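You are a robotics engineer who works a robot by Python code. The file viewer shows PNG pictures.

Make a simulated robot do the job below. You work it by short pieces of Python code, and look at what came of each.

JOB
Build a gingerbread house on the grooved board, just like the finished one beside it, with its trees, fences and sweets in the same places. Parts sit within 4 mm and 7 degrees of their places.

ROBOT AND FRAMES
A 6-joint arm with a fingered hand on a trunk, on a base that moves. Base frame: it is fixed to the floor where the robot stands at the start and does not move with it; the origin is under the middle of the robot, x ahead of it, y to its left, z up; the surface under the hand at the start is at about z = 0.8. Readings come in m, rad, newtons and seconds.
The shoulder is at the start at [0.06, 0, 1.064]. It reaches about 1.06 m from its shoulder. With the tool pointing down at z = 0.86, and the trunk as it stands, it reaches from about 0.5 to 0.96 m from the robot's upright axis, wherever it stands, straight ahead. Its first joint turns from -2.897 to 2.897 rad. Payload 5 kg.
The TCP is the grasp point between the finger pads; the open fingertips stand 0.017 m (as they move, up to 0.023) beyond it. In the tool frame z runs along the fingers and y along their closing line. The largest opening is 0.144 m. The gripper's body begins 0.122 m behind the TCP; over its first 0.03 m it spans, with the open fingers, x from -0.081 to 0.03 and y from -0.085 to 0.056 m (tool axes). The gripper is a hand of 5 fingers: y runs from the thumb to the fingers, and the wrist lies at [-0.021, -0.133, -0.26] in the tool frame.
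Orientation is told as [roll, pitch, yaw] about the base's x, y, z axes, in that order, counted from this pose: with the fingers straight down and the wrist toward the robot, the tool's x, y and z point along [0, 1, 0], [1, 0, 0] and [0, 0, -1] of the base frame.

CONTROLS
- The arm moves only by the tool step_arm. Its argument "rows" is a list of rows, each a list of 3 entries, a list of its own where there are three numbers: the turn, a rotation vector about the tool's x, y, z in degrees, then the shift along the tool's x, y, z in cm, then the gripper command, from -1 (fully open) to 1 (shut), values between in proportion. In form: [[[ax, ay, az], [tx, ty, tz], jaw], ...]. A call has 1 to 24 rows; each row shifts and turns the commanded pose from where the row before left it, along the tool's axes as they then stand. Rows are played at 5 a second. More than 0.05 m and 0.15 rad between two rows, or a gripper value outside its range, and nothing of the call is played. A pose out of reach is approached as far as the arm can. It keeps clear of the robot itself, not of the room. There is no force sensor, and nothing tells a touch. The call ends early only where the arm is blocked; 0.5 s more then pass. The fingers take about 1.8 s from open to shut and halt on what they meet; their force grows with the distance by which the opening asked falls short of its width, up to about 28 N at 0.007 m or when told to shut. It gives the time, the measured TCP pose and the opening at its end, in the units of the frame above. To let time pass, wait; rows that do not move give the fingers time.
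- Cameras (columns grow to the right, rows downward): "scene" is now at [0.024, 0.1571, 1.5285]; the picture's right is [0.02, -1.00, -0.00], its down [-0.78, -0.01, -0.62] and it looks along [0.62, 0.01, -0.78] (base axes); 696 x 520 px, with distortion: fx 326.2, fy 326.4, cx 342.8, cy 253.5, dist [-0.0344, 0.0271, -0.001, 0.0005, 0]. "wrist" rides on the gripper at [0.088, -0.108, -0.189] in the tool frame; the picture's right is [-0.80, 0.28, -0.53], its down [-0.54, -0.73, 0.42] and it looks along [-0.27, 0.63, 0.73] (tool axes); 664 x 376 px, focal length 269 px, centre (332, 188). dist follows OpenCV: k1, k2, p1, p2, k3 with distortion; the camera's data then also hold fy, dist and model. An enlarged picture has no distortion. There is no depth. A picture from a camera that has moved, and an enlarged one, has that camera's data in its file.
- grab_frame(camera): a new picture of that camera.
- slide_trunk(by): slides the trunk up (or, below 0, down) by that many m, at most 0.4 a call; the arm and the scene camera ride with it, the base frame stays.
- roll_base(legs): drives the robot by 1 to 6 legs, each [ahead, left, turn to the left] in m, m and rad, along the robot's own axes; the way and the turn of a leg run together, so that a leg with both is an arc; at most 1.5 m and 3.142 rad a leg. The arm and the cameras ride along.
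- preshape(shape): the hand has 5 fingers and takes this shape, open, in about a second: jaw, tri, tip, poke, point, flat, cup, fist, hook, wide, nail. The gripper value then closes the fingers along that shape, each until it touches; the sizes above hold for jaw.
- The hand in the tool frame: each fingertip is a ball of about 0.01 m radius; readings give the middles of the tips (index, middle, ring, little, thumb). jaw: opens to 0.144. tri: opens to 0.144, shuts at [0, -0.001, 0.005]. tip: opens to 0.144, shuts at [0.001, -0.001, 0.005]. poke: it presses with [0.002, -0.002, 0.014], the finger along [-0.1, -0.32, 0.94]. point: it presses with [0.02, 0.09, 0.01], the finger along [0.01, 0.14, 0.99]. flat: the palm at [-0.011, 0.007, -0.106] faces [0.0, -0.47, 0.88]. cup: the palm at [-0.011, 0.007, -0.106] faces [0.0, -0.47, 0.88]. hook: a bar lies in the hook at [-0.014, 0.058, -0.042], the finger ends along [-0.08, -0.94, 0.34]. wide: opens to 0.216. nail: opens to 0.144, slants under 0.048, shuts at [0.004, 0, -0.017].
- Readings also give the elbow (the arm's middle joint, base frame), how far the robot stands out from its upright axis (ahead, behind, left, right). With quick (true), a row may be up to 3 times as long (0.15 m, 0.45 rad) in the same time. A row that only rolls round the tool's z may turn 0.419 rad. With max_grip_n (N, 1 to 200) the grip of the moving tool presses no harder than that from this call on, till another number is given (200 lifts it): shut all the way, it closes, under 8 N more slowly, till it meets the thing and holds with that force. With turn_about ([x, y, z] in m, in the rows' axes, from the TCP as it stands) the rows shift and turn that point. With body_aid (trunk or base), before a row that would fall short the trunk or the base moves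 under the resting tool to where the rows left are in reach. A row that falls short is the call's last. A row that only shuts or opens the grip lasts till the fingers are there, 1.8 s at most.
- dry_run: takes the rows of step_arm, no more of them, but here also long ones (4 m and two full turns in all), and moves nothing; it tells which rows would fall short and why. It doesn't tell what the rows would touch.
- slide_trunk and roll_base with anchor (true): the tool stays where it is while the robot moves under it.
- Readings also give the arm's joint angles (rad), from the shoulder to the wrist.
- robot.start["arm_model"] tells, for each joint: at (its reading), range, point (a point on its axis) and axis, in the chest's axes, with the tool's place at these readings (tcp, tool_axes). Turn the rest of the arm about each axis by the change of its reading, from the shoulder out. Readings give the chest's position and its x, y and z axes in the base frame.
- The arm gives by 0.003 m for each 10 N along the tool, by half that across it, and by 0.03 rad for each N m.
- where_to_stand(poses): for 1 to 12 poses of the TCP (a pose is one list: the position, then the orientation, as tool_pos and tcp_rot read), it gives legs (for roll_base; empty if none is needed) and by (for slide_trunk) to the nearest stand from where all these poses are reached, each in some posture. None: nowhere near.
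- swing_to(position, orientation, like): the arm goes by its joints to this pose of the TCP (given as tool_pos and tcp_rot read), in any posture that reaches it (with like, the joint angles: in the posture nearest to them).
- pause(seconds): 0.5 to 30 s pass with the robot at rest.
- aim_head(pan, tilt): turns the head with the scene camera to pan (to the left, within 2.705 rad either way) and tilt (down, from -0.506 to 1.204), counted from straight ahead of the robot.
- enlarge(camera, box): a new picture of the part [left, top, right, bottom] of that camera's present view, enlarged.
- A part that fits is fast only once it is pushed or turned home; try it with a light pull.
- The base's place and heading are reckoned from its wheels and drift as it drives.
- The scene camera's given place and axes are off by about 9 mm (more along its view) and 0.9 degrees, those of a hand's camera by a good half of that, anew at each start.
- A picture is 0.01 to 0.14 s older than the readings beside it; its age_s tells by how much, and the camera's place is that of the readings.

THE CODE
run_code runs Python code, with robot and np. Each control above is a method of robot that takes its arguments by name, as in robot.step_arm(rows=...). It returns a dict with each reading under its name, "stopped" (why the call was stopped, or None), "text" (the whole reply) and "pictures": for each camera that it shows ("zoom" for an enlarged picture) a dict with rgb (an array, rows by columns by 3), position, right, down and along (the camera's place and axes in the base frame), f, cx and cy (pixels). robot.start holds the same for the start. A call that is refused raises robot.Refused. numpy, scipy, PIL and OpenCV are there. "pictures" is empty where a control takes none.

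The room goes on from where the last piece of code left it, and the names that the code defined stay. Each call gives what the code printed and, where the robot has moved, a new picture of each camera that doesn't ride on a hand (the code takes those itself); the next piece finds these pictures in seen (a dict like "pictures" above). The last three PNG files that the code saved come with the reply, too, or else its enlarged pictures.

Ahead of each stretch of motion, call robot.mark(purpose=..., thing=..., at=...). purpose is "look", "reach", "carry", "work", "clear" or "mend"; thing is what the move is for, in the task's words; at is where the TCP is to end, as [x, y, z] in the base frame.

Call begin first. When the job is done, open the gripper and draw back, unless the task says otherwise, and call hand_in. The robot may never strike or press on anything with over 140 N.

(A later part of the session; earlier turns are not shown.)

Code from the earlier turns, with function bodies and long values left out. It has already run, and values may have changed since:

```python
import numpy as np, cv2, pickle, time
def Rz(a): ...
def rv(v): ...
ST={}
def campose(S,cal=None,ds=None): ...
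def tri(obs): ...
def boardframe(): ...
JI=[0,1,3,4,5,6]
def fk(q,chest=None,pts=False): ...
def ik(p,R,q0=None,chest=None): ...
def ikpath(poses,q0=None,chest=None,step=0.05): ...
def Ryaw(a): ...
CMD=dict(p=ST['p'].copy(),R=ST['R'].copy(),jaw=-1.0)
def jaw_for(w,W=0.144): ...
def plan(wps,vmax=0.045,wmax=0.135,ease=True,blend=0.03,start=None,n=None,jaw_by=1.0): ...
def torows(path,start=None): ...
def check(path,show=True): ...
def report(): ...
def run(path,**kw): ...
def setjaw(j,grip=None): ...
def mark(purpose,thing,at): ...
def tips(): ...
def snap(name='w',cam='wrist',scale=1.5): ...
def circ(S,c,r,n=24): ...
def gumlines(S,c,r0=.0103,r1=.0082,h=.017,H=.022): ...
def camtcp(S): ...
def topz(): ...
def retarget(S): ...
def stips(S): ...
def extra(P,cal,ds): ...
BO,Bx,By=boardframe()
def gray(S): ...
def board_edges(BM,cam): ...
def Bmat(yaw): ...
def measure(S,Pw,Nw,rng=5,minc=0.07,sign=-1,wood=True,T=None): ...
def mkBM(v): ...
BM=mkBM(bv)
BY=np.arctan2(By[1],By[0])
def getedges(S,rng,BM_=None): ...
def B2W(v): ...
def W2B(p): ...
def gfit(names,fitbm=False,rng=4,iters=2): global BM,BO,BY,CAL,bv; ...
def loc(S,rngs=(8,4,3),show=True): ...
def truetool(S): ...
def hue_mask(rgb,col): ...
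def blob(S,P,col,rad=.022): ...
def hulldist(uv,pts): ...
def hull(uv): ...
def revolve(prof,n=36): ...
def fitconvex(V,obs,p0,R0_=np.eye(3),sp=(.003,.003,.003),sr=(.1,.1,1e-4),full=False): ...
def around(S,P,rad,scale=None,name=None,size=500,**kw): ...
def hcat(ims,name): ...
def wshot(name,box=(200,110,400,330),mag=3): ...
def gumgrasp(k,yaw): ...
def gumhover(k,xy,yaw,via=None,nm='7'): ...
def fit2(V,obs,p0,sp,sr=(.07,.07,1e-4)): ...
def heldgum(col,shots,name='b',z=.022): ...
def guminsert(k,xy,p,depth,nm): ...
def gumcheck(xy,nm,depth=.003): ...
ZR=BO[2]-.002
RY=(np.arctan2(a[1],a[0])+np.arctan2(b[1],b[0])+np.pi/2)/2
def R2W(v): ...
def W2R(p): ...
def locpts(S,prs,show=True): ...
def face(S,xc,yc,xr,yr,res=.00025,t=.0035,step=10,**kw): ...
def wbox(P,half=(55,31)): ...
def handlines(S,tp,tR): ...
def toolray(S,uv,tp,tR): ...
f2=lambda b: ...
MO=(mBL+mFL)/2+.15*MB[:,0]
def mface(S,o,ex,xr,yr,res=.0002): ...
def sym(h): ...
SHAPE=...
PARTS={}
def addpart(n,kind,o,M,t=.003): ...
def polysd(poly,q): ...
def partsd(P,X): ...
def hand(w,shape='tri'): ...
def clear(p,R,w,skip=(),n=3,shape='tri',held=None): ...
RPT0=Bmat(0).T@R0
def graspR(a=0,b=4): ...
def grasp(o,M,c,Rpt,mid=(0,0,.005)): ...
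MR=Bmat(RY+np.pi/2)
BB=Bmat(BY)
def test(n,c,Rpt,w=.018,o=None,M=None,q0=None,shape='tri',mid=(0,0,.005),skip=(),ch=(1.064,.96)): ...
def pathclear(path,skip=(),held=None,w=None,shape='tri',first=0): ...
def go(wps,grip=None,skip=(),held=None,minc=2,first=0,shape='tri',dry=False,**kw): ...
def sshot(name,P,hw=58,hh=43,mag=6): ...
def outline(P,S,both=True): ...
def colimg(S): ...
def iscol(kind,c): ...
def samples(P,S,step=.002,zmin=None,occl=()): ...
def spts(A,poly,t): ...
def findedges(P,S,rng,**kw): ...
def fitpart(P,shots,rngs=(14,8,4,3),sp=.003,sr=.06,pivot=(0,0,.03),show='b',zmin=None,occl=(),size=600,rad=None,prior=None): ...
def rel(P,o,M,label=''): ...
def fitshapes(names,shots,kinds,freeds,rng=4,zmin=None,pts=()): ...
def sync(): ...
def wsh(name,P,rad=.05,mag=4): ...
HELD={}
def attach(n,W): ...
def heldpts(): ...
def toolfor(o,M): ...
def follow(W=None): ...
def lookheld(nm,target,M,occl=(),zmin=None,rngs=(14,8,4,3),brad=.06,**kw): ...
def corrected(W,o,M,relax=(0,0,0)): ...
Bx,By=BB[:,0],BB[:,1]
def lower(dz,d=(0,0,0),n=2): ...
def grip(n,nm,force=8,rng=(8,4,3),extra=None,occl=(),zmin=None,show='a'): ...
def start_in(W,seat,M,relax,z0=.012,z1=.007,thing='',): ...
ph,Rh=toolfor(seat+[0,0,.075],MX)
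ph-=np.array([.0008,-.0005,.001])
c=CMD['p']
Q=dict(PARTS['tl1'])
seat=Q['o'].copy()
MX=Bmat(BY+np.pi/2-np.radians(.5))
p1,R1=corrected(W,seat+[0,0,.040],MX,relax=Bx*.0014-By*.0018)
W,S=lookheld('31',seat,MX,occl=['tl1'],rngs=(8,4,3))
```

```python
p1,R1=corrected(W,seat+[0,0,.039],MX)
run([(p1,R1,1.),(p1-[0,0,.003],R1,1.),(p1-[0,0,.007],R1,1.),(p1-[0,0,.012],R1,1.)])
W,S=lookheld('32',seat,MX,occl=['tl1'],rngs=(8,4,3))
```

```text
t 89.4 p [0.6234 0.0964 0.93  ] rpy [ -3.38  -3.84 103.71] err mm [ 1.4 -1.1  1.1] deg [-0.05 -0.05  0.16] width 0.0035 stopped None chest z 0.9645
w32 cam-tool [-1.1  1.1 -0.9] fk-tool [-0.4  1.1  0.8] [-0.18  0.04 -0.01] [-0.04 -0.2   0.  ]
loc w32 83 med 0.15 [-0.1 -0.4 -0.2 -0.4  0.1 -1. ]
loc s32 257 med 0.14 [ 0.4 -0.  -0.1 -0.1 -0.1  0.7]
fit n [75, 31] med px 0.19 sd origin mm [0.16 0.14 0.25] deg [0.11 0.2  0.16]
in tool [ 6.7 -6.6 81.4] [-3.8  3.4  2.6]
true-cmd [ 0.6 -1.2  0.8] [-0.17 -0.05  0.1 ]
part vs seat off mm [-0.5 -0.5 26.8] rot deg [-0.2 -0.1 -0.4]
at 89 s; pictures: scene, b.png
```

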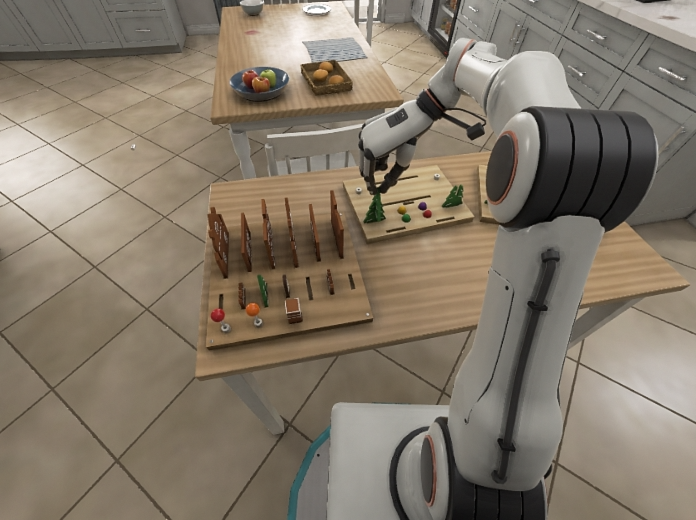

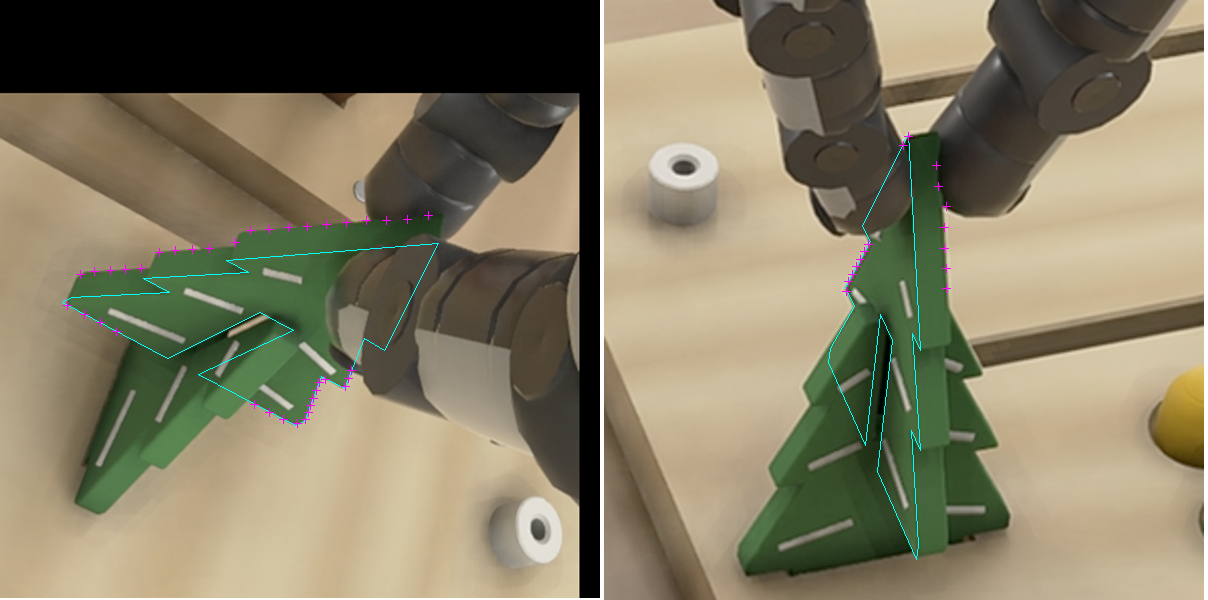

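```python
lower(.0238,d=By*.0004-Bx*.0004,n=4)
PARTS['tu5'].update(o=seat,M=MX)
mark('clear','upper tree half',CMD['p']+[0,0,.04])
setjaw(jaw_for(.02))
TM=(.0008,-.002,.005)
for a in(0,5,10):
    test('f6',[0,0,.021],graspR(a),shape='tip',ch=(.964,));test('f6',[0,0,.021],graspR(a),o=B2W([.07,-.104,0]),M=BB,shape='tip',ch=(.964,));test('f6',[0,0,.021],graspR(a),o=B2W([-.07,-.104,0]),M=BB,shape='tip',ch=(.964,))
W=wsh('w33',[seat,seat+[0,0,.08],B2W([-.03,-.076,0])],.04);loc(W);S=sshot('s33',seat+[0,0,.03]);loc(S)
Q=dict(PARTS['tu5']);fitpart(Q,[W,S],occl=[PARTS['tl1']],rngs=(10,4,3),zmin=BO[2]+.001,size=450);rel(Q,seat,MX)
```

```text
t 90.5 p [0.621  0.0977 0.9057] rpy [ -3.32  -3.84 103.65] err mm [-1.3 -0.3  0.6] deg [-0.07  0.01  0.11] width 0.0035 stopped None chest z 0.9648
t 92.0 p [0.6232 0.0971 0.9056] rpy [ -3.38  -3.9  103.59] err mm [ 0.9 -0.9  0.5] deg [ 0.   -0.03  0.05] width 0.0233 stopped None chest z 0.9648
f6  [-0.14  0.09  2.13  0.42  1.35 -2.47] e0.000 [(6.3, 's5', 'little'), (9.6, 'rack', 'thumb'), (14.5, 'r6', 'little')]
f6  [ 0.35  0.19  2.    0.75  0.61 -1.5 ] e0.000 [(9.7, 'tl7', 'ring'), (11.3, 'board', 'index'), (22.0, 'gum1-76', 'index')]
f6  [ 0.06  0.02  2.21  0.71  0.37 -1.14] e0.000 [(10.7, 'tl1', 'index'), (11.3, 'board', 'index'), (19.5, 'tu5', 'index')]
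f6  [-0.13  0.03  2.2   0.49  1.27 -2.52] e0.000 [(9.6, 'rack', 'thumb'), (13.7, 's5', 'little'), (18.0, 'r6', 'little')]
f6  [ 0.3   0.16  2.04  0.74  0.49 -1.46] e0.000 [(11.2, 'board', 'index'), (11.7, 'tl7', 'ring'), (22.1, 'gum1-76', 'index')]
f6  [ 0.   -0.    2.23  0.5   0.27 -0.9 ] e0.000 [(8.2, 'tl1', 'index'), (11.2, 'board', 'index'), (13.6, 'tu5', 'index')]
f6  [-0.12 -0.03  2.27  0.56  1.2  -2.58] e0.000 [(9.6, 'rack', 'thumb'), (21.0, 's5', 'little'), (23.0, 'r6', 'little')]
f6  [ 0.26  0.13  2.08  0.71  0.37 -1.4 ] e0.000 [(11.2, 'board', 'index'), (14.2, 'tl7', 'ring'), (22.1, 'gum1-76', 'index')]
f6  [-0.06 -0.02  2.25  0.07  0.2  -0.45] e0.000 [(5.2, 'tl1', 'index'), (7.6, 'tu5', 'index'), (11.2, 'board', 'index')]
w33 cam-tool [-1.   1.1  0.7] fk-tool [0.2 1.1 2.5] [-0.27 -0.04  0.1 ] [-0.14 -0.14  0.08]
loc w33 67 med 0.19 [ 0.  -0.1  0.1 -0.1 -0.3 -0.1]
loc s33 213 med 0.13 [-0.  -0.  -0.1 -0.  -0.4  0.6]
fit n [44, 27] med px 0.19 sd origin mm [0.1  0.13 0.15] deg [0.11 0.08 0.21]
 off mm [-0.2 -1.2  0.1] rot deg [-1.  -0.  -0.6]
at 92 s; pictures: scene, b.png
```

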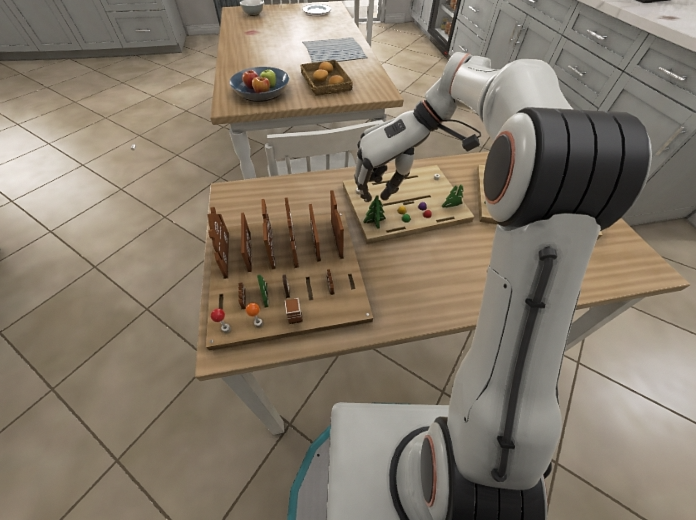

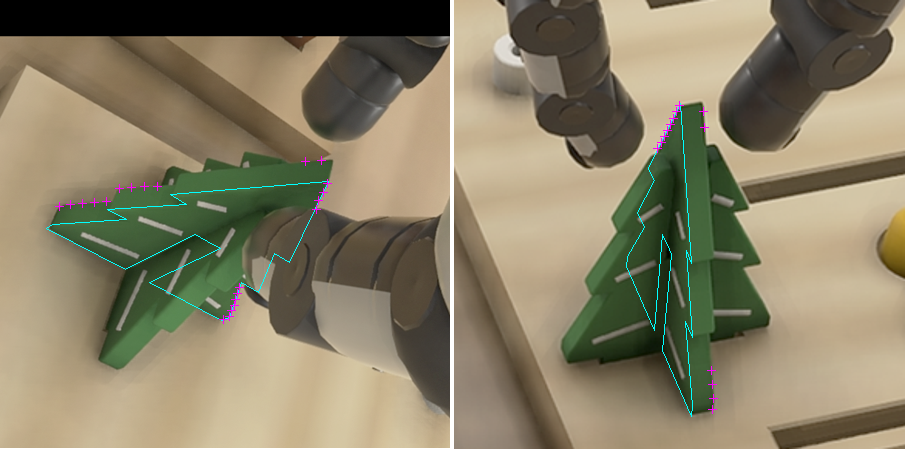

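```python
pg,Rg=grasp(PARTS['f6']['o'],MR,[0,0,.021],graspR(7,3),mid=TM);pg-=np.array([0,.0005,0])
mark('reach','fence',pg)
c=CMD['p']
go([(c+[0,0,.045],None,None),(np.array([.50,.10,.965]),Rg,None),(pg+[-.01,-.005,.10],Rg,None),(pg+[0,0,.04],Rg,None),(pg,Rg,None)],blend=.025,shape='tip')
W,S=grip('f6','34')
```

```text
rows 11 ikerr 0.0000 max dq 0.17 min|q6| 1.23 qend [-0.14 -0.    0.    2.23  0.51  1.23 -2.52]
clear [((4.5, 'tu5', 'thumb'), 0), ((5.5, 'f6', 'thumb'), 10), ((39.7, 'r6', 'index'), 5)]
t 94.7 p [0.4205 0.202  0.8469] rpy [ -6.99  -2.92 102.67] err mm [-1.6  0.6  1.7] deg [-0.08 -0.01  0.09] width 0.0233 stopped None chest z 0.9656
t 96.4 p [0.4207 0.2019 0.8469] rpy [ -7.1   -2.86 102.56] err mm [-1.4  0.5  1.7] deg [-0.11 -0.13 -0.03] width 0.0054 stopped None chest z 0.9656
[[0.0019, 0.0118, 0.005], [-0.0129, -0.0048, -0.0752], [-0.0352, -0.0099, -0.0854], [-0.0506, -0.0086, -0.0938], [-0.0001, -0.0121, 0.0047]]
w34 cam-tool [ 1.   0.2 -0.5] fk-tool [ 0.4 -0.5  1.6] [-0.23 -0.02  0.07] [-0.02 -0.08  0.15]
fit n [25, 36] med px 0.34 sd origin mm [0.19 0.21 0.24] deg [0.48 0.48 0.19]
moved in rack off mm [-1.7  0.6  1.9] rot deg [-3.4 -0.2  1.7]
in tool [ 4.2 -2.4 25.9] [-6.  7.  2.]
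at 96 s; pictures: scene, a.png
```

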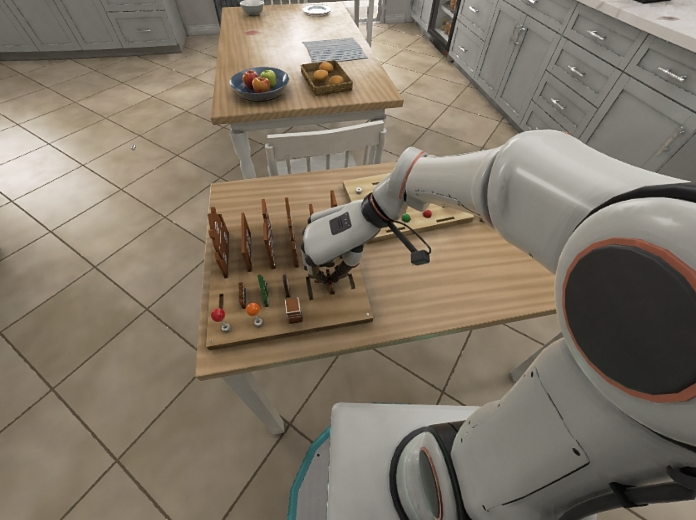

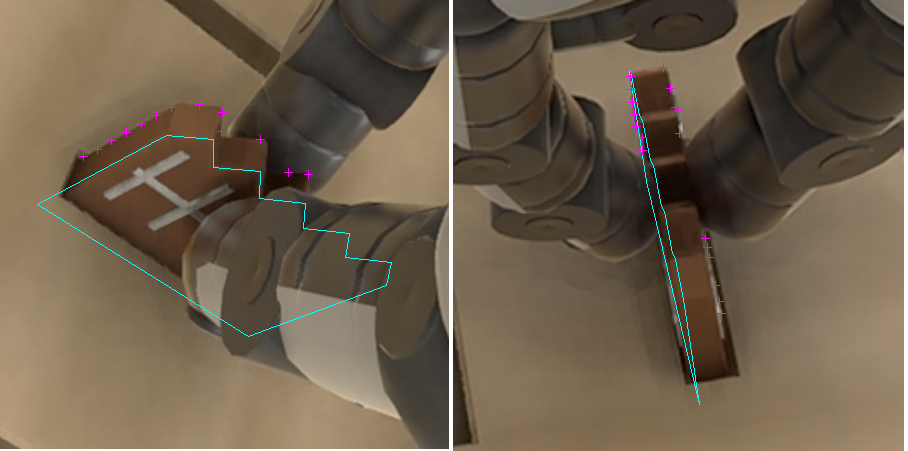

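```python
HELD['o']=np.array([.0035,-.002,.027]);HELD['M']=RPT0.T@rv(np.radians([-4,7,2]))
seat=B2W([.07,-.104,0]);ph,Rh=toolfor(seat+[0,0,.0145],BB);ph-=np.array([.0012,-.001,.001])
mark('carry','fence',ph-[0,0,.014])
c=CMD['p']
go([(c+[0,0,.03],None,None),(c+[-.005,-.03,.085],None,None),(np.array([.46,.06,.935]),Rz(-25)@CMD['R'],None),(ph-By*.02+[0,0,.05],Rh,None),(ph+[0,0,.015],Rh,None),(ph,Rh,None)],skip=['f6'],held=heldpts(),first=1,blend=.02,shape='tip')
W,S=lookheld('35',seat,BB,sr=.1)
```

```text
rows 17 ikerr 0.0000 max dq 0.18 min|q6| 0.44 qend [ 0.28  0.12  0.    2.06  0.65  0.44 -1.33]
clear [((3.5, 'board', 'HELD'), 16), ((30.6, 'rack', 'HELD'), 1), ((51.4, 'r6', 'HELD'), 2)]
t 100.3 p [ 0.6327 -0.0922  0.8631] rpy [-6.93 -3.9  15.13] err mm [ 0.7 -1.1  1.3] deg [-0.05  0.21 -0.1 ] width 0.0054 stopped None chest z 0.9653
w35 cam-tool [-0.6  0.9  0.7] fk-tool [-1.  -0.3  0.8] [0.02 0.17 0.02] [0.07 0.01 0.03]
loc w35 111 med 0.13 [ 0.3 -0.5 -0.5 -0.2  0.9 -0.2]
loc s35 251 med 0.12 [ 0.4 -0.1 -0.   0.1 -0.2  0.6]
fit n [45, 52] med px 0.23 sd origin mm [0.34 0.41 0.59] deg [0.25 0.24 0.29]
in tool [ 4.1 -2.3 26.2] [-5.3  7.3  2.4]
true-cmd [ 1.4 -0.   1.1] [-0.32  0.06 -0.09]
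part vs seat off mm [-0.7 -1.3 15.3] rot deg [-1.7  0.3  0.2]
at 100 s; pictures: scene, b.png
```

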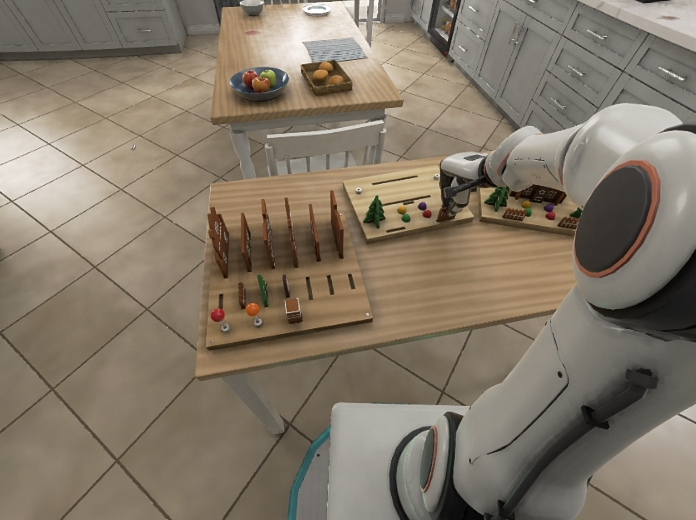

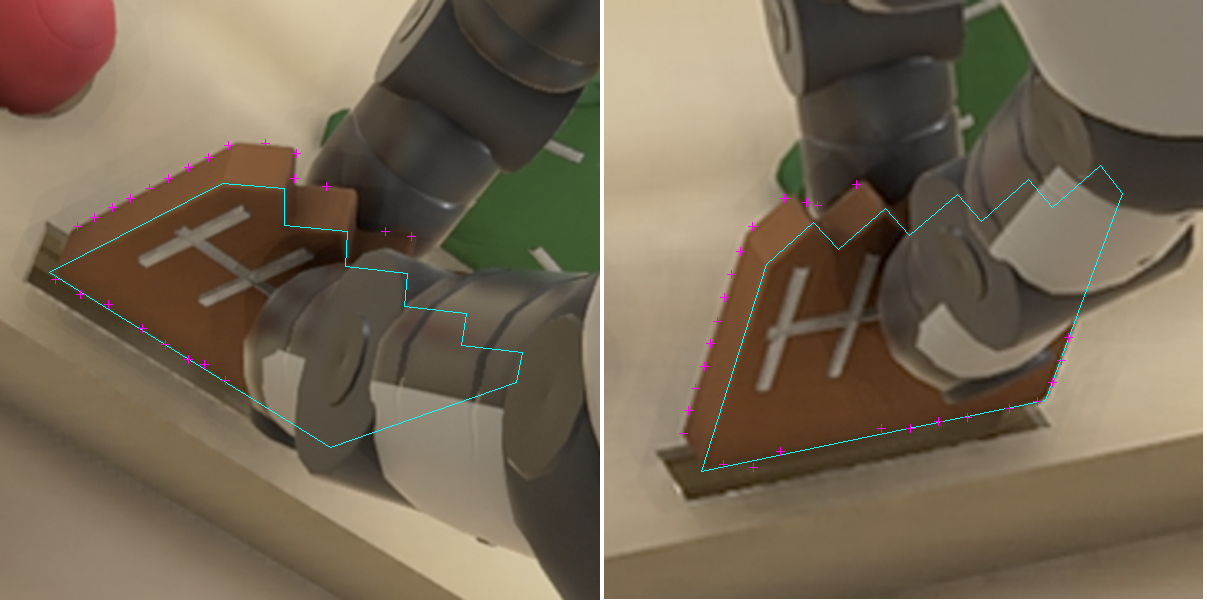

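```python
start_in(W,seat,BB,Bx*.0008-By*.0007,thing='fence')
W,S=lookheld('36',seat,BB,zmin=BO[2]+.0005,rngs=(8,4,3),sp=.001,sr=.02,size=450)
```

```text
t 101.4 p [ 0.6329 -0.092   0.856 ] rpy [-7.45 -5.84 15.24] err mm [0.7 0.4 2.5] deg [-0.19 -0.12  0.22] width 0.0055 stopped None chest z 0.9654
w36 cam-tool [-0.6 -1.   0.4] fk-tool [ 0.4 -1.2  2.1] [ 0.07  0.12 -0.07] [ 0.17 -0.14 -0.17]
loc w36 111 med 0.13 [-0.  -0.4 -0.1 -0.5  0.3  0.3]
loc s36 249 med 0.13 [ 0.3 -0.1  0.   0.1 -0.1  0.5]
fit n [29, 30] med px 0.14 sd origin mm [0.53 0.66 0.64] deg [0.77 0.57 0.42]
in tool [ 3.9 -2.4 26.3] [-5.9  6.5  2.7]
true-cmd [0.9 0.3 3.2] [ 0.06 -0.16  0.15]
part vs seat off mm [ 0.6 -0.3  9. ] rot deg [-0.2 -1.   0.4]
at 101 s; pictures: scene, b.png
```

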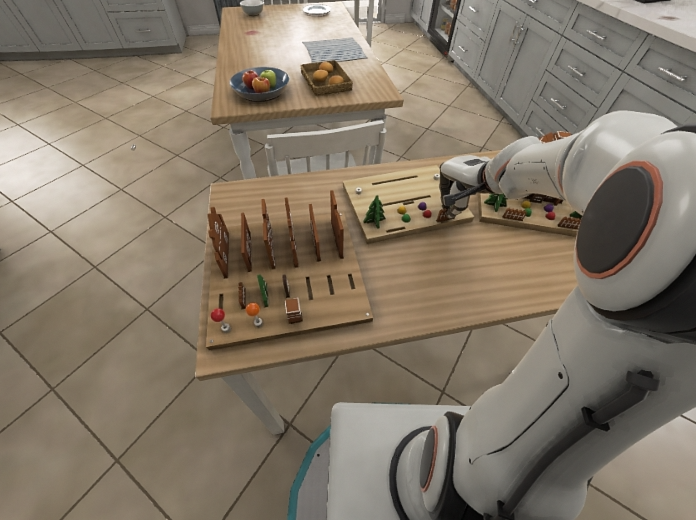

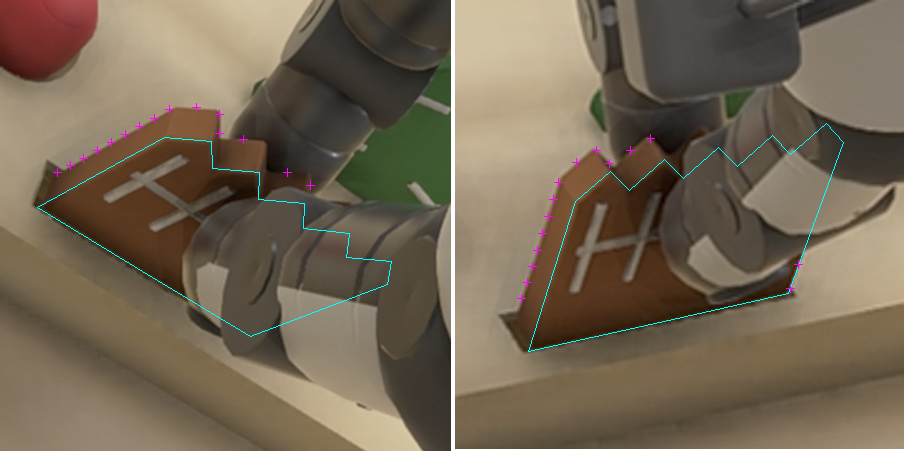

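```python
c=CMD['p'].copy();d=-Bx*.0009+By*.0002
run([(c+d+[0,0,.001],CMD['R'],1.),(c+d+[0,0,.0005],CMD['R'],1.),(c+d-[0,0,.001],CMD['R'],1.)])
W,S=lookheld('37',seat,BB,zmin=BO[2]+.0005,rngs=(8,4,3),sp=.001,sr=.02,size=450)
```

```text
t 102.3 p [ 0.6309 -0.0921  0.854 ] rpy [-7.45 -5.84 15.24] err mm [-1.2 -0.6  1.5] deg [-0.19 -0.12  0.22] width 0.0055 stopped None chest z 0.9653
w37 cam-tool [-0.5  0.4 -0.4] fk-tool [1.1 0.1 2.5] [ 0.11  0.05 -0.06] [ 0.04 -0.19 -0.07]
loc w37 112 med 0.12 [ 0.9  0.1  0.3  0.3 -0.1 -0.1]
loc s37 249 med 0.13 [ 0.5 -0.   0.  -0.1  0.   0.4]
fit n [29, 30] med px 0.20 sd origin mm [0.51 0.66 0.63] deg [0.78 0.56 0.38]
in tool [ 3.2 -2.6 26.6] [-6.9  4.8  2.8]
true-cmd [ 0.2 -0.2  2.5] [ 0.13 -0.17  0.17]
part vs seat off mm [-0.2 -0.8  7.1] rot deg [-1.2 -2.7  0.5]
at 102 s; pictures: scene, b.png
```

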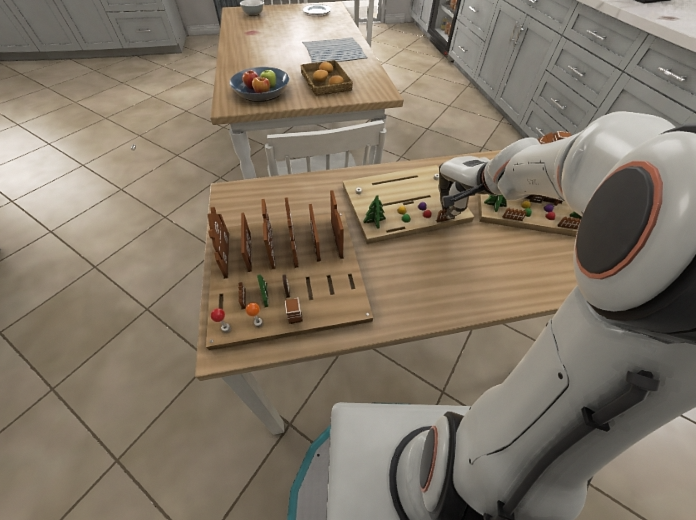

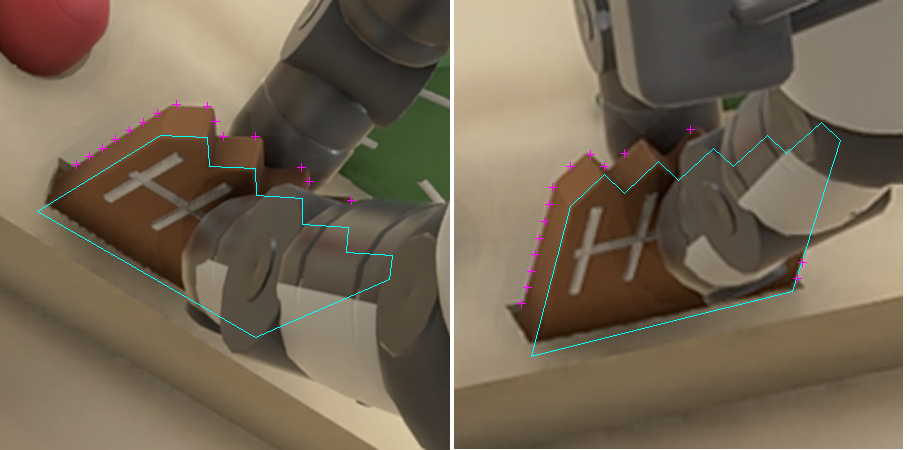

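```python
p1,R1=corrected(W,seat-Bx*.0003-By*.0002+[0,0,.0075],BB,relax=[0,0,.0007])
run([(p1,R1,1.),(p1-[0,0,.0015],R1,1.),(p1-[0,0,.0035],R1,1.)])
W,S=lookheld('38',seat,BB,zmin=BO[2]+.0005,rngs=(8,4,3),sp=.001,sr=.03,size=450)
```

```text
t 103.2 p [ 0.6324 -0.0915  0.8505] rpy [-4.7  -6.88 14.09] err mm [-0.1  1.1  0.4] deg [-0.23 -0.11 -0.17] width 0.0054 stopped None chest z 0.9653
w38 cam-tool [-1.2 -1.7 -0.6] fk-tool [-0.5 -1.4  1.6] [-0.    0.16  0.07] [-0.02 -0.13  0.06]
loc w38 108 med 0.14 [ 0.3 -0.3  0.7  0.3 -1.1 -0.4]
loc s38 256 med 0.13 [ 0.2  0.   0.1 -0.  -0.1  0.5]
fit n [27, 26] med px 0.21 sd origin mm [0.54 0.71 0.61] deg [0.92 0.7  0.69]
in tool [ 3.3 -2.5 26.7] [-6.4  6.   3.2]
true-cmd [ 0.1 -0.3  1.5] [ 0.09 -0.26 -0.15]
part vs seat off mm [-0.5 -0.1  3.6] rot deg [0.5 1.1 0.1]
at 103 s; pictures: scene, b.png
```

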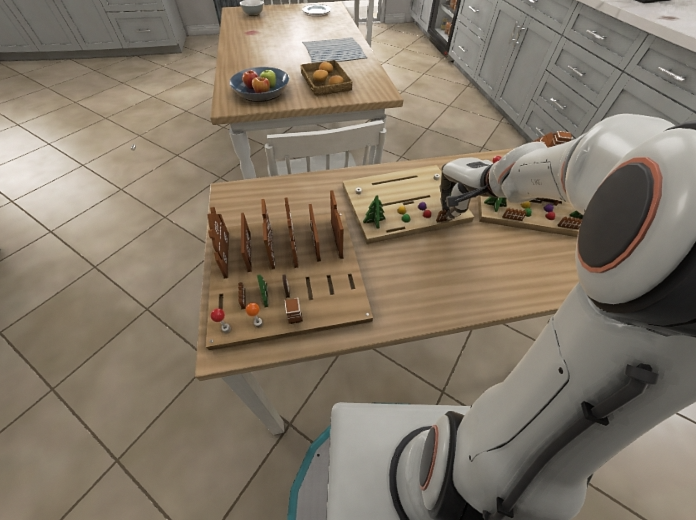

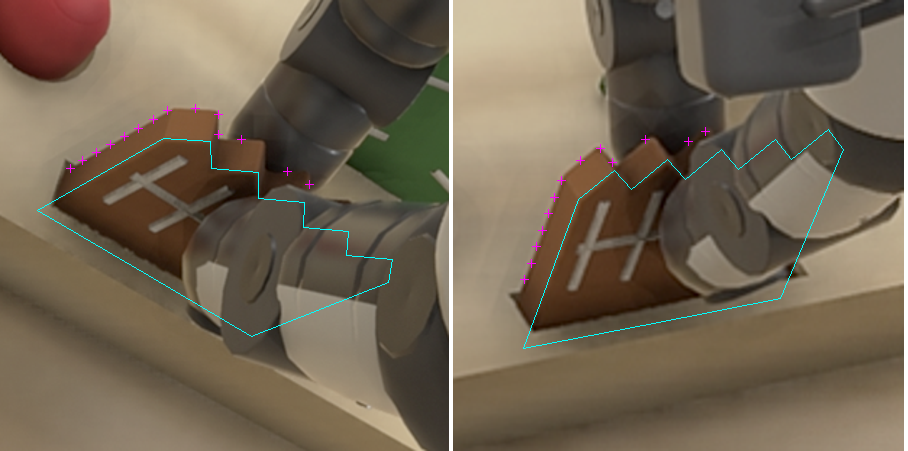

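```python
lower(.0042)
PARTS['f6'].update(o=seat,M=BB)
mark('clear','fence',CMD['p']+[0,0,.05])
setjaw(jaw_for(.018))
MRf=Bmat(RY-np.pi/2)
PARTS['tu3']['M']=MRf
pg,Rg=grasp(PARTS['tu3']['o'],MRf,[0,0,.078],graspR(0,4),mid=(.0008,-.0015,.005))
c=CMD['p']
wp=[(c+[-.005,0,.06],None,None),(np.array([.58,-.03,1.0]),Rz(-15)@CMD['R'],jaw_for(.02)),(np.array([.47,.20,1.03]),Rz(20)@Rg,None),(pg+[0,0,.08],Rg,None),(pg,Rg,None)]
path=go(wp,blend=.03,shape='tip',dry=True)
q=np.array(ST['joint angles'])
for p,R,j in path: q,e=ik(p,R,q);print(q[JI].round(2),end=' ')
```

```text
t 103.9 p [ 0.6326 -0.0937  0.8474] rpy [-4.7  -6.99 14.04] err mm [ 0.1 -1.1  1.5] deg [-0.2  -0.22 -0.22] width 0.0055 stopped None chest z 0.9654
t 105.4 p [ 0.6329 -0.0923  0.8458] rpy [-4.7  -6.99 14.09] err mm [ 0.4  0.3 -0.1] deg [-0.2  -0.22 -0.17] width 0.0193 stopped None chest z 0.9653
rows 19 ikerr 0.0000 max dq 0.41 min|q6| 0.43 qend [-1.05  0.38  0.    1.63 -1.17  2.09  1.77]
clear [((5.0, 'f6', 'index'), 0), ((5.5, 'tu3', 'thumb'), 18), ((42.1, 'tl7', 'index'), 1)]
[ 0.31  0.1   2.08  0.8   0.47 -1.46] [ 0.3   0.02  2.06  0.6   0.52 -1.24] [ 0.23 -0.09  2.09  0.34  0.51 -0.88] [ 0.14 -0.19  2.1   0.02  0.55 -0.47] [ 0.03 -0.26  2.11 -0.31  0.62 -0.06] [-0.1  -0.29  2.12 -0.62  0.73  0.35] [-0.25 -0.3   2.12 -0.85  0.9   0.64] [-0.38 -0.28  2.09 -1.01  1.09  0.85] [-0.51 -0.24  2.04 -1.12  1.29  0.99] [-0.62 -0.18  1.98 -1.19  1.49  1.1 ] [-0.7  -0.11  1.9  -1.25  1.68  1.18] [-0.78 -0.04  1.81 -1.3   1.86  1.24] [-0.85  0.04  1.74 -1.33  2.    1.31] [-0.93  0.12  1.68 -1.34  2.11  1.39] [-0.99  0.21  1.61 -1.35  2.22  1.45] [-1.04  0.3   1.54 -1.34  2.3   1.52] [-1.05  0.34  1.56 -1.27  2.23  1.64] [-1.05  0.37  1.61 -1.2   2.14  1.73] [-1.05  0.38  1.63 -1.17  2.09  1.77]
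at 105 s; pictures: scene
```

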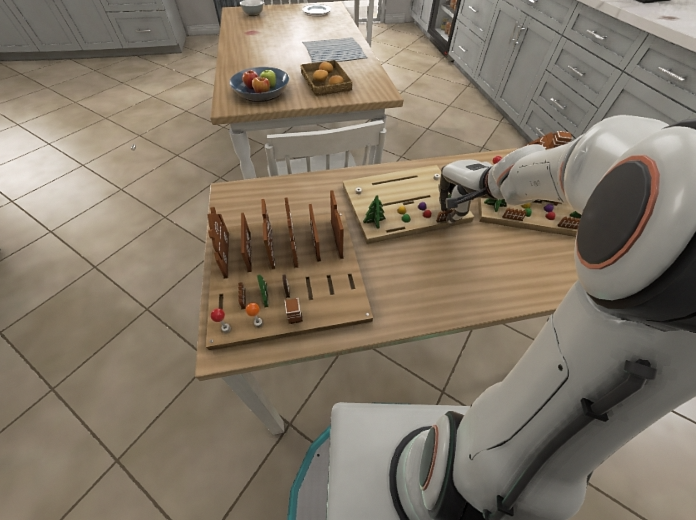

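```python
txt=robot.dry_run(rows=torows(path))['text'];print(txt[:200])
assert txt.startswith('every row')
mark('reach','upper tree half',pg)
run(path)
print(ST['fingertips'],ST['joint angles'])
def aimcheck(n,nm,c,occl=()):
    P=PARTS[n];poly=SHAPE[P['kind']];V=P['o']+np.c_[poly[:,0],0*poly[:,0],poly[:,1]]@P['M'].T
    W=wsh('w'+nm,V,.03,mag=3.5);S=sshot('s'+nm,V.mean(0),hh=43 if np.ptp(V[:,2])<.1 else 60)
    Q=dict(P);fitpart(Q,[W],zmin=ZR+.002,rngs=(10,4,3),show=None,sp=.001,sr=.003,occl=[PARTS[k] for k in occl]);rel(Q,P['o'],P['M'])
    print('tips in part',((stips(W)[[0,1,4]]-Q['o'])@Q['M']*1000).round(1).tolist(),'tcp',((W['tp']-Q['o'])@Q['M']*1000).round(1))
    hcat([around(s,P['o']+P['M']@c,.06,lines=outline(q,s,False)+[circ(s,c_,.01) for c_ in stips(W)[[0,4]]],gain=1.4,size=450) for s,q in((W,Q),(S,P))],'a')
aimcheck('tu3','39',[0,0,.06])
```

```text
every row is in reach
fingertips at the last pose, as now bent (base frame): [[0.395, 0.32, 0.888], [0.376, 0.346, 0.961], [0.351, 0.347, 0.972], [0.335, 0.345, 0.98], [0.386, 0.358, 0.886]]
t 109.9 p [0.389  0.3388 0.8913] rpy [ -0.23  -4.3  -77.58] err mm [-1.4 -0.6 -0.8] deg [-0.34  0.16 -0.18] width 0.0208 stopped None chest z 0.9644
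[[0.0011, 0.0195, 0.0051], [-0.0114, -0.0058, -0.0671], [-0.036, -0.0096, -0.0782], [-0.0509, -0.0127, -0.0877], [-0.0002, -0.0205, 0.0033]] [-1.049, 0.377, 0.0, 1.628, -1.176, 2.094, 1.761]
w39 cam-tool [ 1.  -0.2 -0.1] fk-tool [0.8 1.2 0.8] [ 0.09 -0.1   0.13] [ 0.18 -0.04  0.17]
fit n [61] med px 0.18 sd origin mm [0.34 0.44 0.65] deg [0.13 0.11 0.15]
 off mm [ 0.1 -0.5  0.2] rot deg [-0. -0. -0.]
tips in part [[0.5, 21.6, 78.7], [12.8, -9.0, 148.8], [1.8, -18.4, 77.5]] tcp [ 1.6  1.8 82.3]
at 110 s; pictures: scene, a.png
```

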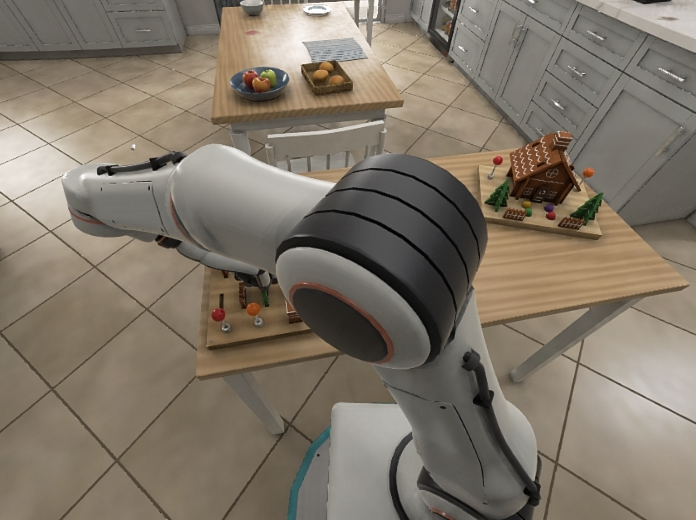

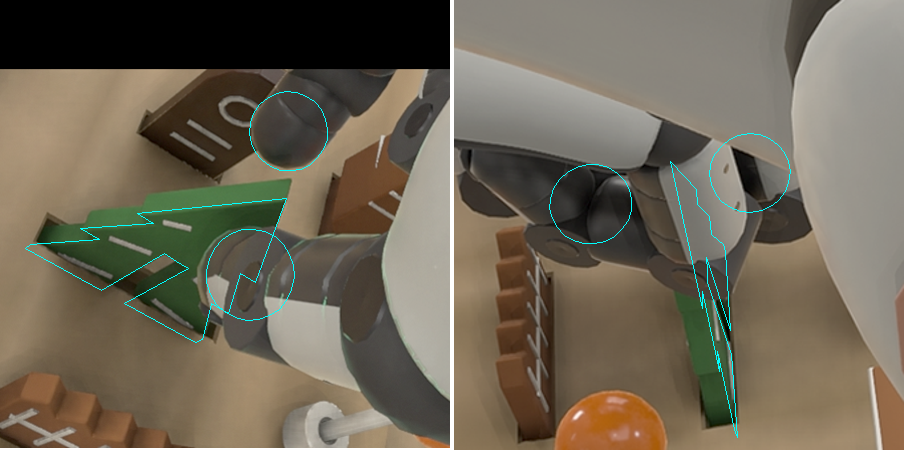

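```python
SM=sshot('sm',MO+[0,0,.07],hw=75,hh=62)
setjaw(1.0,grip=8);print(ST['fingertips'])
P=PARTS['tu3'];W=wsh('w40',[P['o']+[0,0,.0],P['o']+[0,0,.08]],.04,mag=3.5)
fitpart(P,[W],zmin=ZR+.002,rngs=(8,4,3),show='a',size=400,sp=.001,sr=.04,pivot=(0,0,0));attach('tu3',W)
MXf=Bmat(BY-np.pi/2)
seat=B2W([.112,-.06,0]);ph,Rh=toolfor(seat+[0,0,.075],MXf);ph-=np.array([.0008,-.001,.001])
mark('carry','upper tree half',ph-[0,0,.075])
c=CMD['p']
go([(c+[0,0,.03],None,None),(c+[0,-.015,.085],None,None),(np.array([.42,.15,.99]),Rh,None),(np.array([.60,-.07,.995]),Rh,None),(ph+[0,0,.018],Rh,None),(ph,Rh,None)],skip=['tu3'],held=heldpts(),first=1,blend=.025,shape='tip')
W,S=lookheld('41',seat,MXf,occl=['tl7'],sr=.1)
Q=dict(PARTS['tl7']);fitpart(Q,[W,S],rngs=(6,4,3),zmin=BO[2]+.001,sp=.0007,pivot=(0,0,0),show='a',size=400,occl=[PARTS['tu3']]);rel(Q,PARTS['tl7']['o'],BB,'right lower')
```

```text
t 112.1 p [0.3904 0.3375 0.8909] rpy [ -0.23  -4.24 -77.58] err mm [ 0.  -1.9 -1.2] deg [-0.28  0.17 -0.18] width 0.0041 stopped None chest z 0.9644
[[0.0026, 0.0117, 0.0066], [-0.0114, -0.0036, -0.0816], [-0.0347, -0.0073, -0.0921], [-0.0516, -0.008, -0.0996], [0.0004, -0.0125, 0.0037]]
w40 cam-tool [-0.5  2.  -0.5] fk-tool [-0.3  1.3  0.5] [0.2  0.03 0.14] [ 0.08 -0.04 -0.  ]
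fit n [65] med px 0.20 sd origin mm [0.37 0.44 0.72] deg [0.34 0.39 0.3 ]
in tool [ 1.4 -7.8 81.1] [-6.1 -0.2  0.4]
rows 17 ikerr 0.0000 max dq 0.12 min|q6| 1.44 qend [-0.05  0.33  0.    1.5  -1.2   1.44  1.16]
clear [((4.5, 'tl7', 'HELD'), 16), ((23.5, 'door', 'HELD'), 2), ((30.2, 'lolO', 'HELD'), 1)]
t 116.0 p [ 0.6844 -0.1194  0.9766] rpy [  0.34  -6.19 -73.45] err mm [-0.3 -1.5  0.1] deg [-0.04 -0.11  0.02] width 0.0041 stopped None chest z 0.9647
w41 cam-tool [-0.1  1.8  0.5] fk-tool [1.2 2.1 2.2] [ 0.05  0.07 -0.02] [ 0.02 -0.07 -0.05]
loc w41 52 med 0.68 [-0.6  0.6  1.   0.2  1.4 -0.5]
loc s41 252 med 0.14 [-0.   0.   0.  -0.1 -0.3  0.7]
fit n [101, 120] med px 0.19 sd origin mm [0.05 0.05 0.08] deg [0.07 0.1  0.11]
in tool [ 1.7 -6.2 81.3] [-5.1  0.2  3.3]
true-cmd [ 0.7 -0.7  2. ] [ 0.02  0.02 -0.03]
part vs seat off mm [ 0.9 -0.2 76. ] rot deg [1.1 0.3 2.8]
fit n [43, 96] med px 0.14 sd origin mm [0.09 0.11 0.12] deg [0.12 0.13 0.18]
right lower off mm [-0.9 -0.1 -0. ] rot deg [0.1 0.1 0. ]
at 116 s; pictures: scene, b.png, a.png
```

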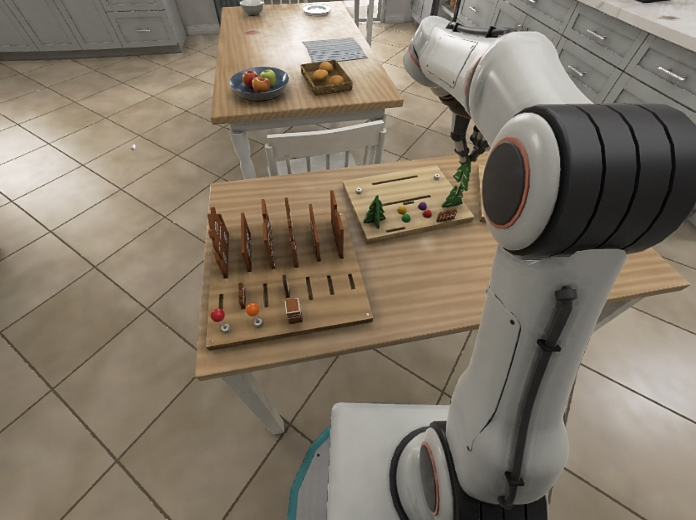

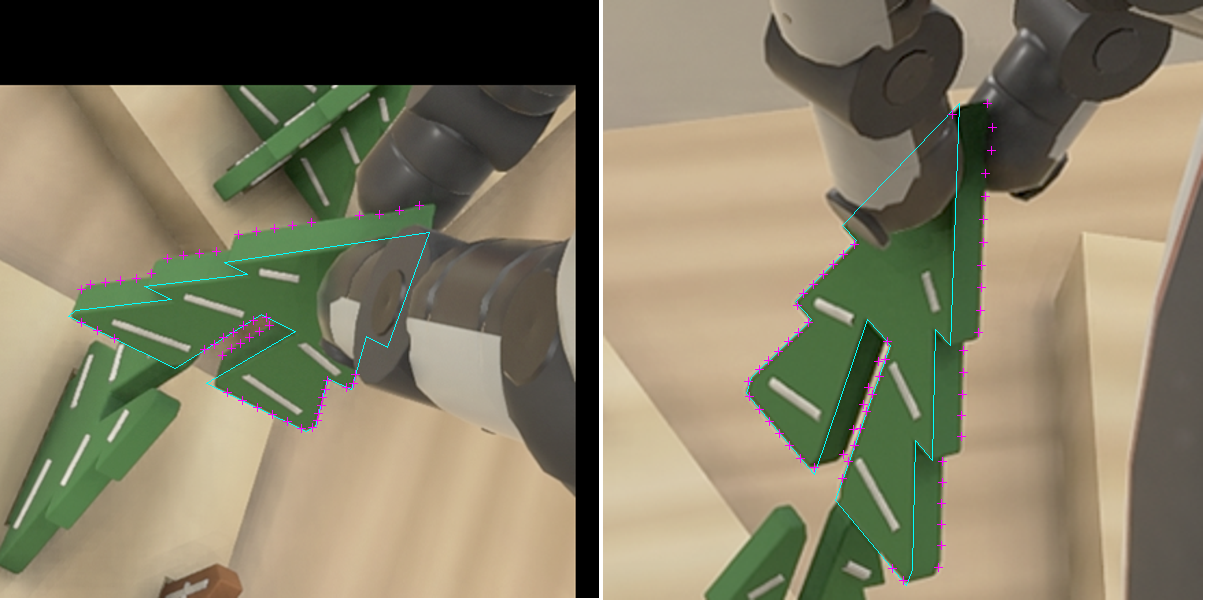

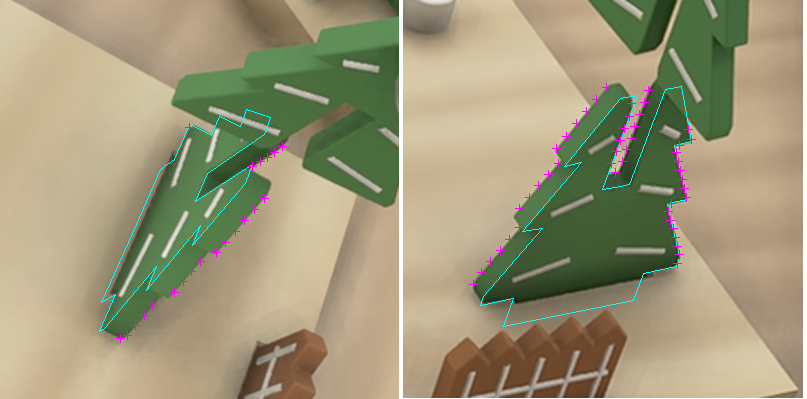

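```python
PARTS['tl7'].update(o=Q['o'],M=Q['M'])
seat=Q['o'].copy();seat[2]=BO[2]
p1,R1=corrected(W,seat+[0,0,.040],MXf,relax=-By*.0012)
run([(p1+[0,0,.033],R1,1.),(p1+[0,0,.022],R1,1.),(p1+[0,0,.01],R1,1.),(p1+[0,0,.003],R1,1.),(p1,R1,1.)])
W,S=lookheld('42',seat,MXf,occl=['tl7'],rngs=(8,4,3),size=450)
Q=dict(PARTS['tl7']);fitpart(Q,[W],rngs=(6,4,3),zmin=BO[2]+.001,sp=.0005,sr=.002,pivot=(0,0,0),show=None,occl=[PARTS['tu3']]);rel(Q,PARTS['tl7']['o'],BB,'lower by wrist')
```

```text
t 117.9 p [ 0.6857 -0.1193  0.9409] rpy [  0.06  -5.33 -76.09] err mm [ 0.7 -0.7  0.3] deg [-0.25 -0.19  0.2 ] width 0.0045 stopped None chest z 0.9647
w42 cam-tool [-2.   1.7 -0.2] fk-tool [-0.5  1.1  1.9] [ 0.14 -0.01  0.09] [ 0.03 -0.04 -0.01]
loc w42 58 med 0.77 [-0.5 -0.1  1.1 -0.7  1.2 -0.3]
loc s42 254 med 0.16 [ 0.2  0.   0.1 -0.3 -0.2  0.7]
fit n [80, 76] med px 0.24 sd origin mm [0.06 0.07 0.11] deg [0.08 0.1  0.12]
in tool [ 1.8 -6.4 81.7] [-5.3  0.   2.4]
true-cmd [ 0.8 -0.2  2.1] [0.26 0.06 0.21]
part vs seat off mm [ 1.1  0.6 39.8] rot deg [ 0.  -0.1 -0.6]
fit n [26] med px 0.26 sd origin mm [0.35 0.21 0.47] deg [0.1  0.11 0.11]
lower by wrist off mm [0.3 0.1 0.1] rot deg [0.  0.1 0. ]
at 118 s; pictures: scene, b.png
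```

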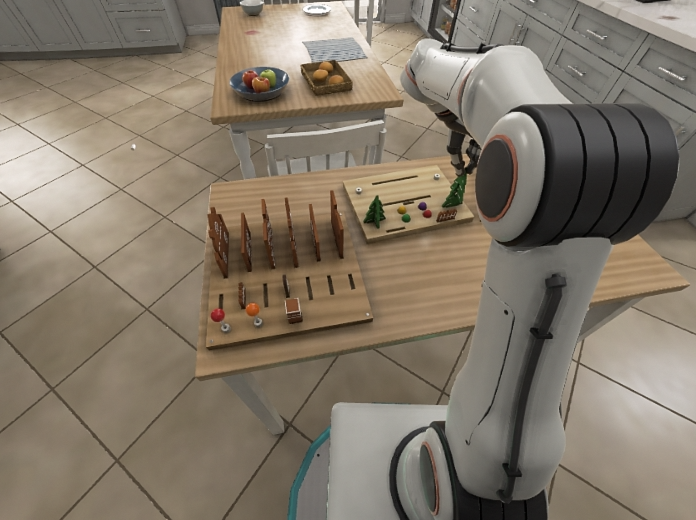

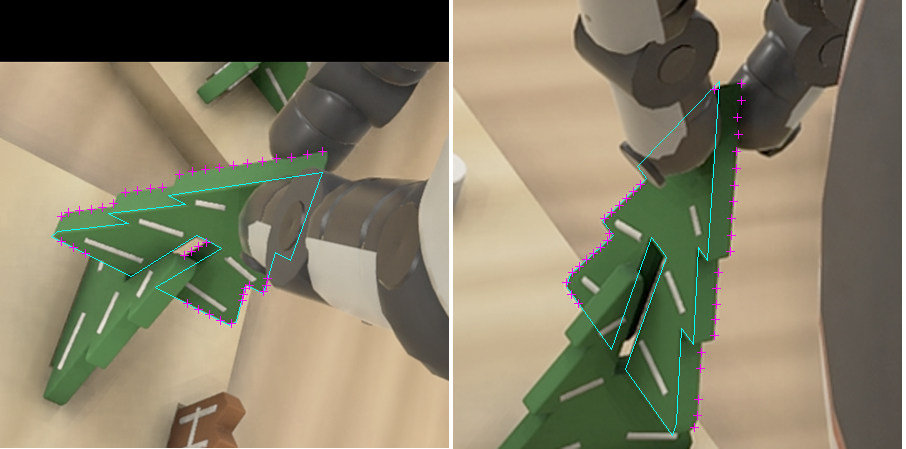

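```python
def getedges(S,rng,BM_=None):
    B=Bmat(BY);cw=campose(S)[0];cam=(cw-BO)@B
    P,N=board_edges(BM_ or BM,cam);Pw=BO+P@B.T;ok,f,n=measure(S,Pw,N@B.T,rng)
    idx=np.where(ok)[0]
    if len(idx):
        u=cw-Pw[idx];u/=np.linalg.norm(u,axis=1)[:,None];ts=np.r_[np.arange(.002,.02,.002),np.arange(.02,.2,.004)]
        X=(Pw[idx,None,:]+ts[None,:,None]*u[:,None,:]).reshape(-1,3)
        for k,Q in PARTS.items():
            if k in('board','table','rack') or np.abs(W2B(Q['o'])[:2]).max()>.16: continue
            m=np.linalg.norm(X-Q['o'],axis=1)<.16;d=np.ones(len(X));d[m]=partsd(Q,X[m])
            ok[idx[d.reshape(len(idx),-1).min(1)<.0012]]=False
    return cam,ok,f,n
p1,R1=corrected(W,seat+Bx*.0001+[0,0,.039],MXf)
run([(p1,R1,1.),(p1-[0,0,.003],R1,1.),(p1-[0,0,.007],R1,1.),(p1-[0,0,.012],R1,1.)])
W,S=lookheld('43',seat,MXf,occl=['tl7'],rngs=(8,4,3),size=450)
```

```text
t 119.3 p [ 0.6855 -0.1169  0.9283] rpy [ -0.06  -5.33 -75.69] err mm [-0.3  0.9  0.5] deg [-0.31 -0.   -0.04] width 0.0045 stopped None chest z 0.9647
w43 cam-tool [-1.1  0.8  0.4] fk-tool [0.7 0.1 1.9] [0.11 0.09 0.13] [ 0.02 -0.1   0.06]
loc w43 47 med 0.56 [-0.  -0.4  1.  -1.   0.6 -0.3]
loc s43 250 med 0.16 [ 0.3  0.   0.1 -0.1 -0.   0.6]
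fit n [67, 58] med px 0.16 sd origin mm [0.07 0.07 0.12] deg [0.08 0.11 0.13]
in tool [ 1.8 -6.1 81.6] [-5.1  0.2  2.5]
true-cmd [ 0.4 -0.8  2.4] [ 0.3  -0.13  0.01]
part vs seat off mm [-0.2 -0.1 27.4] rot deg [ 0.3 -0.1 -0.1]
at 119 s; pictures: scene, b.png
```

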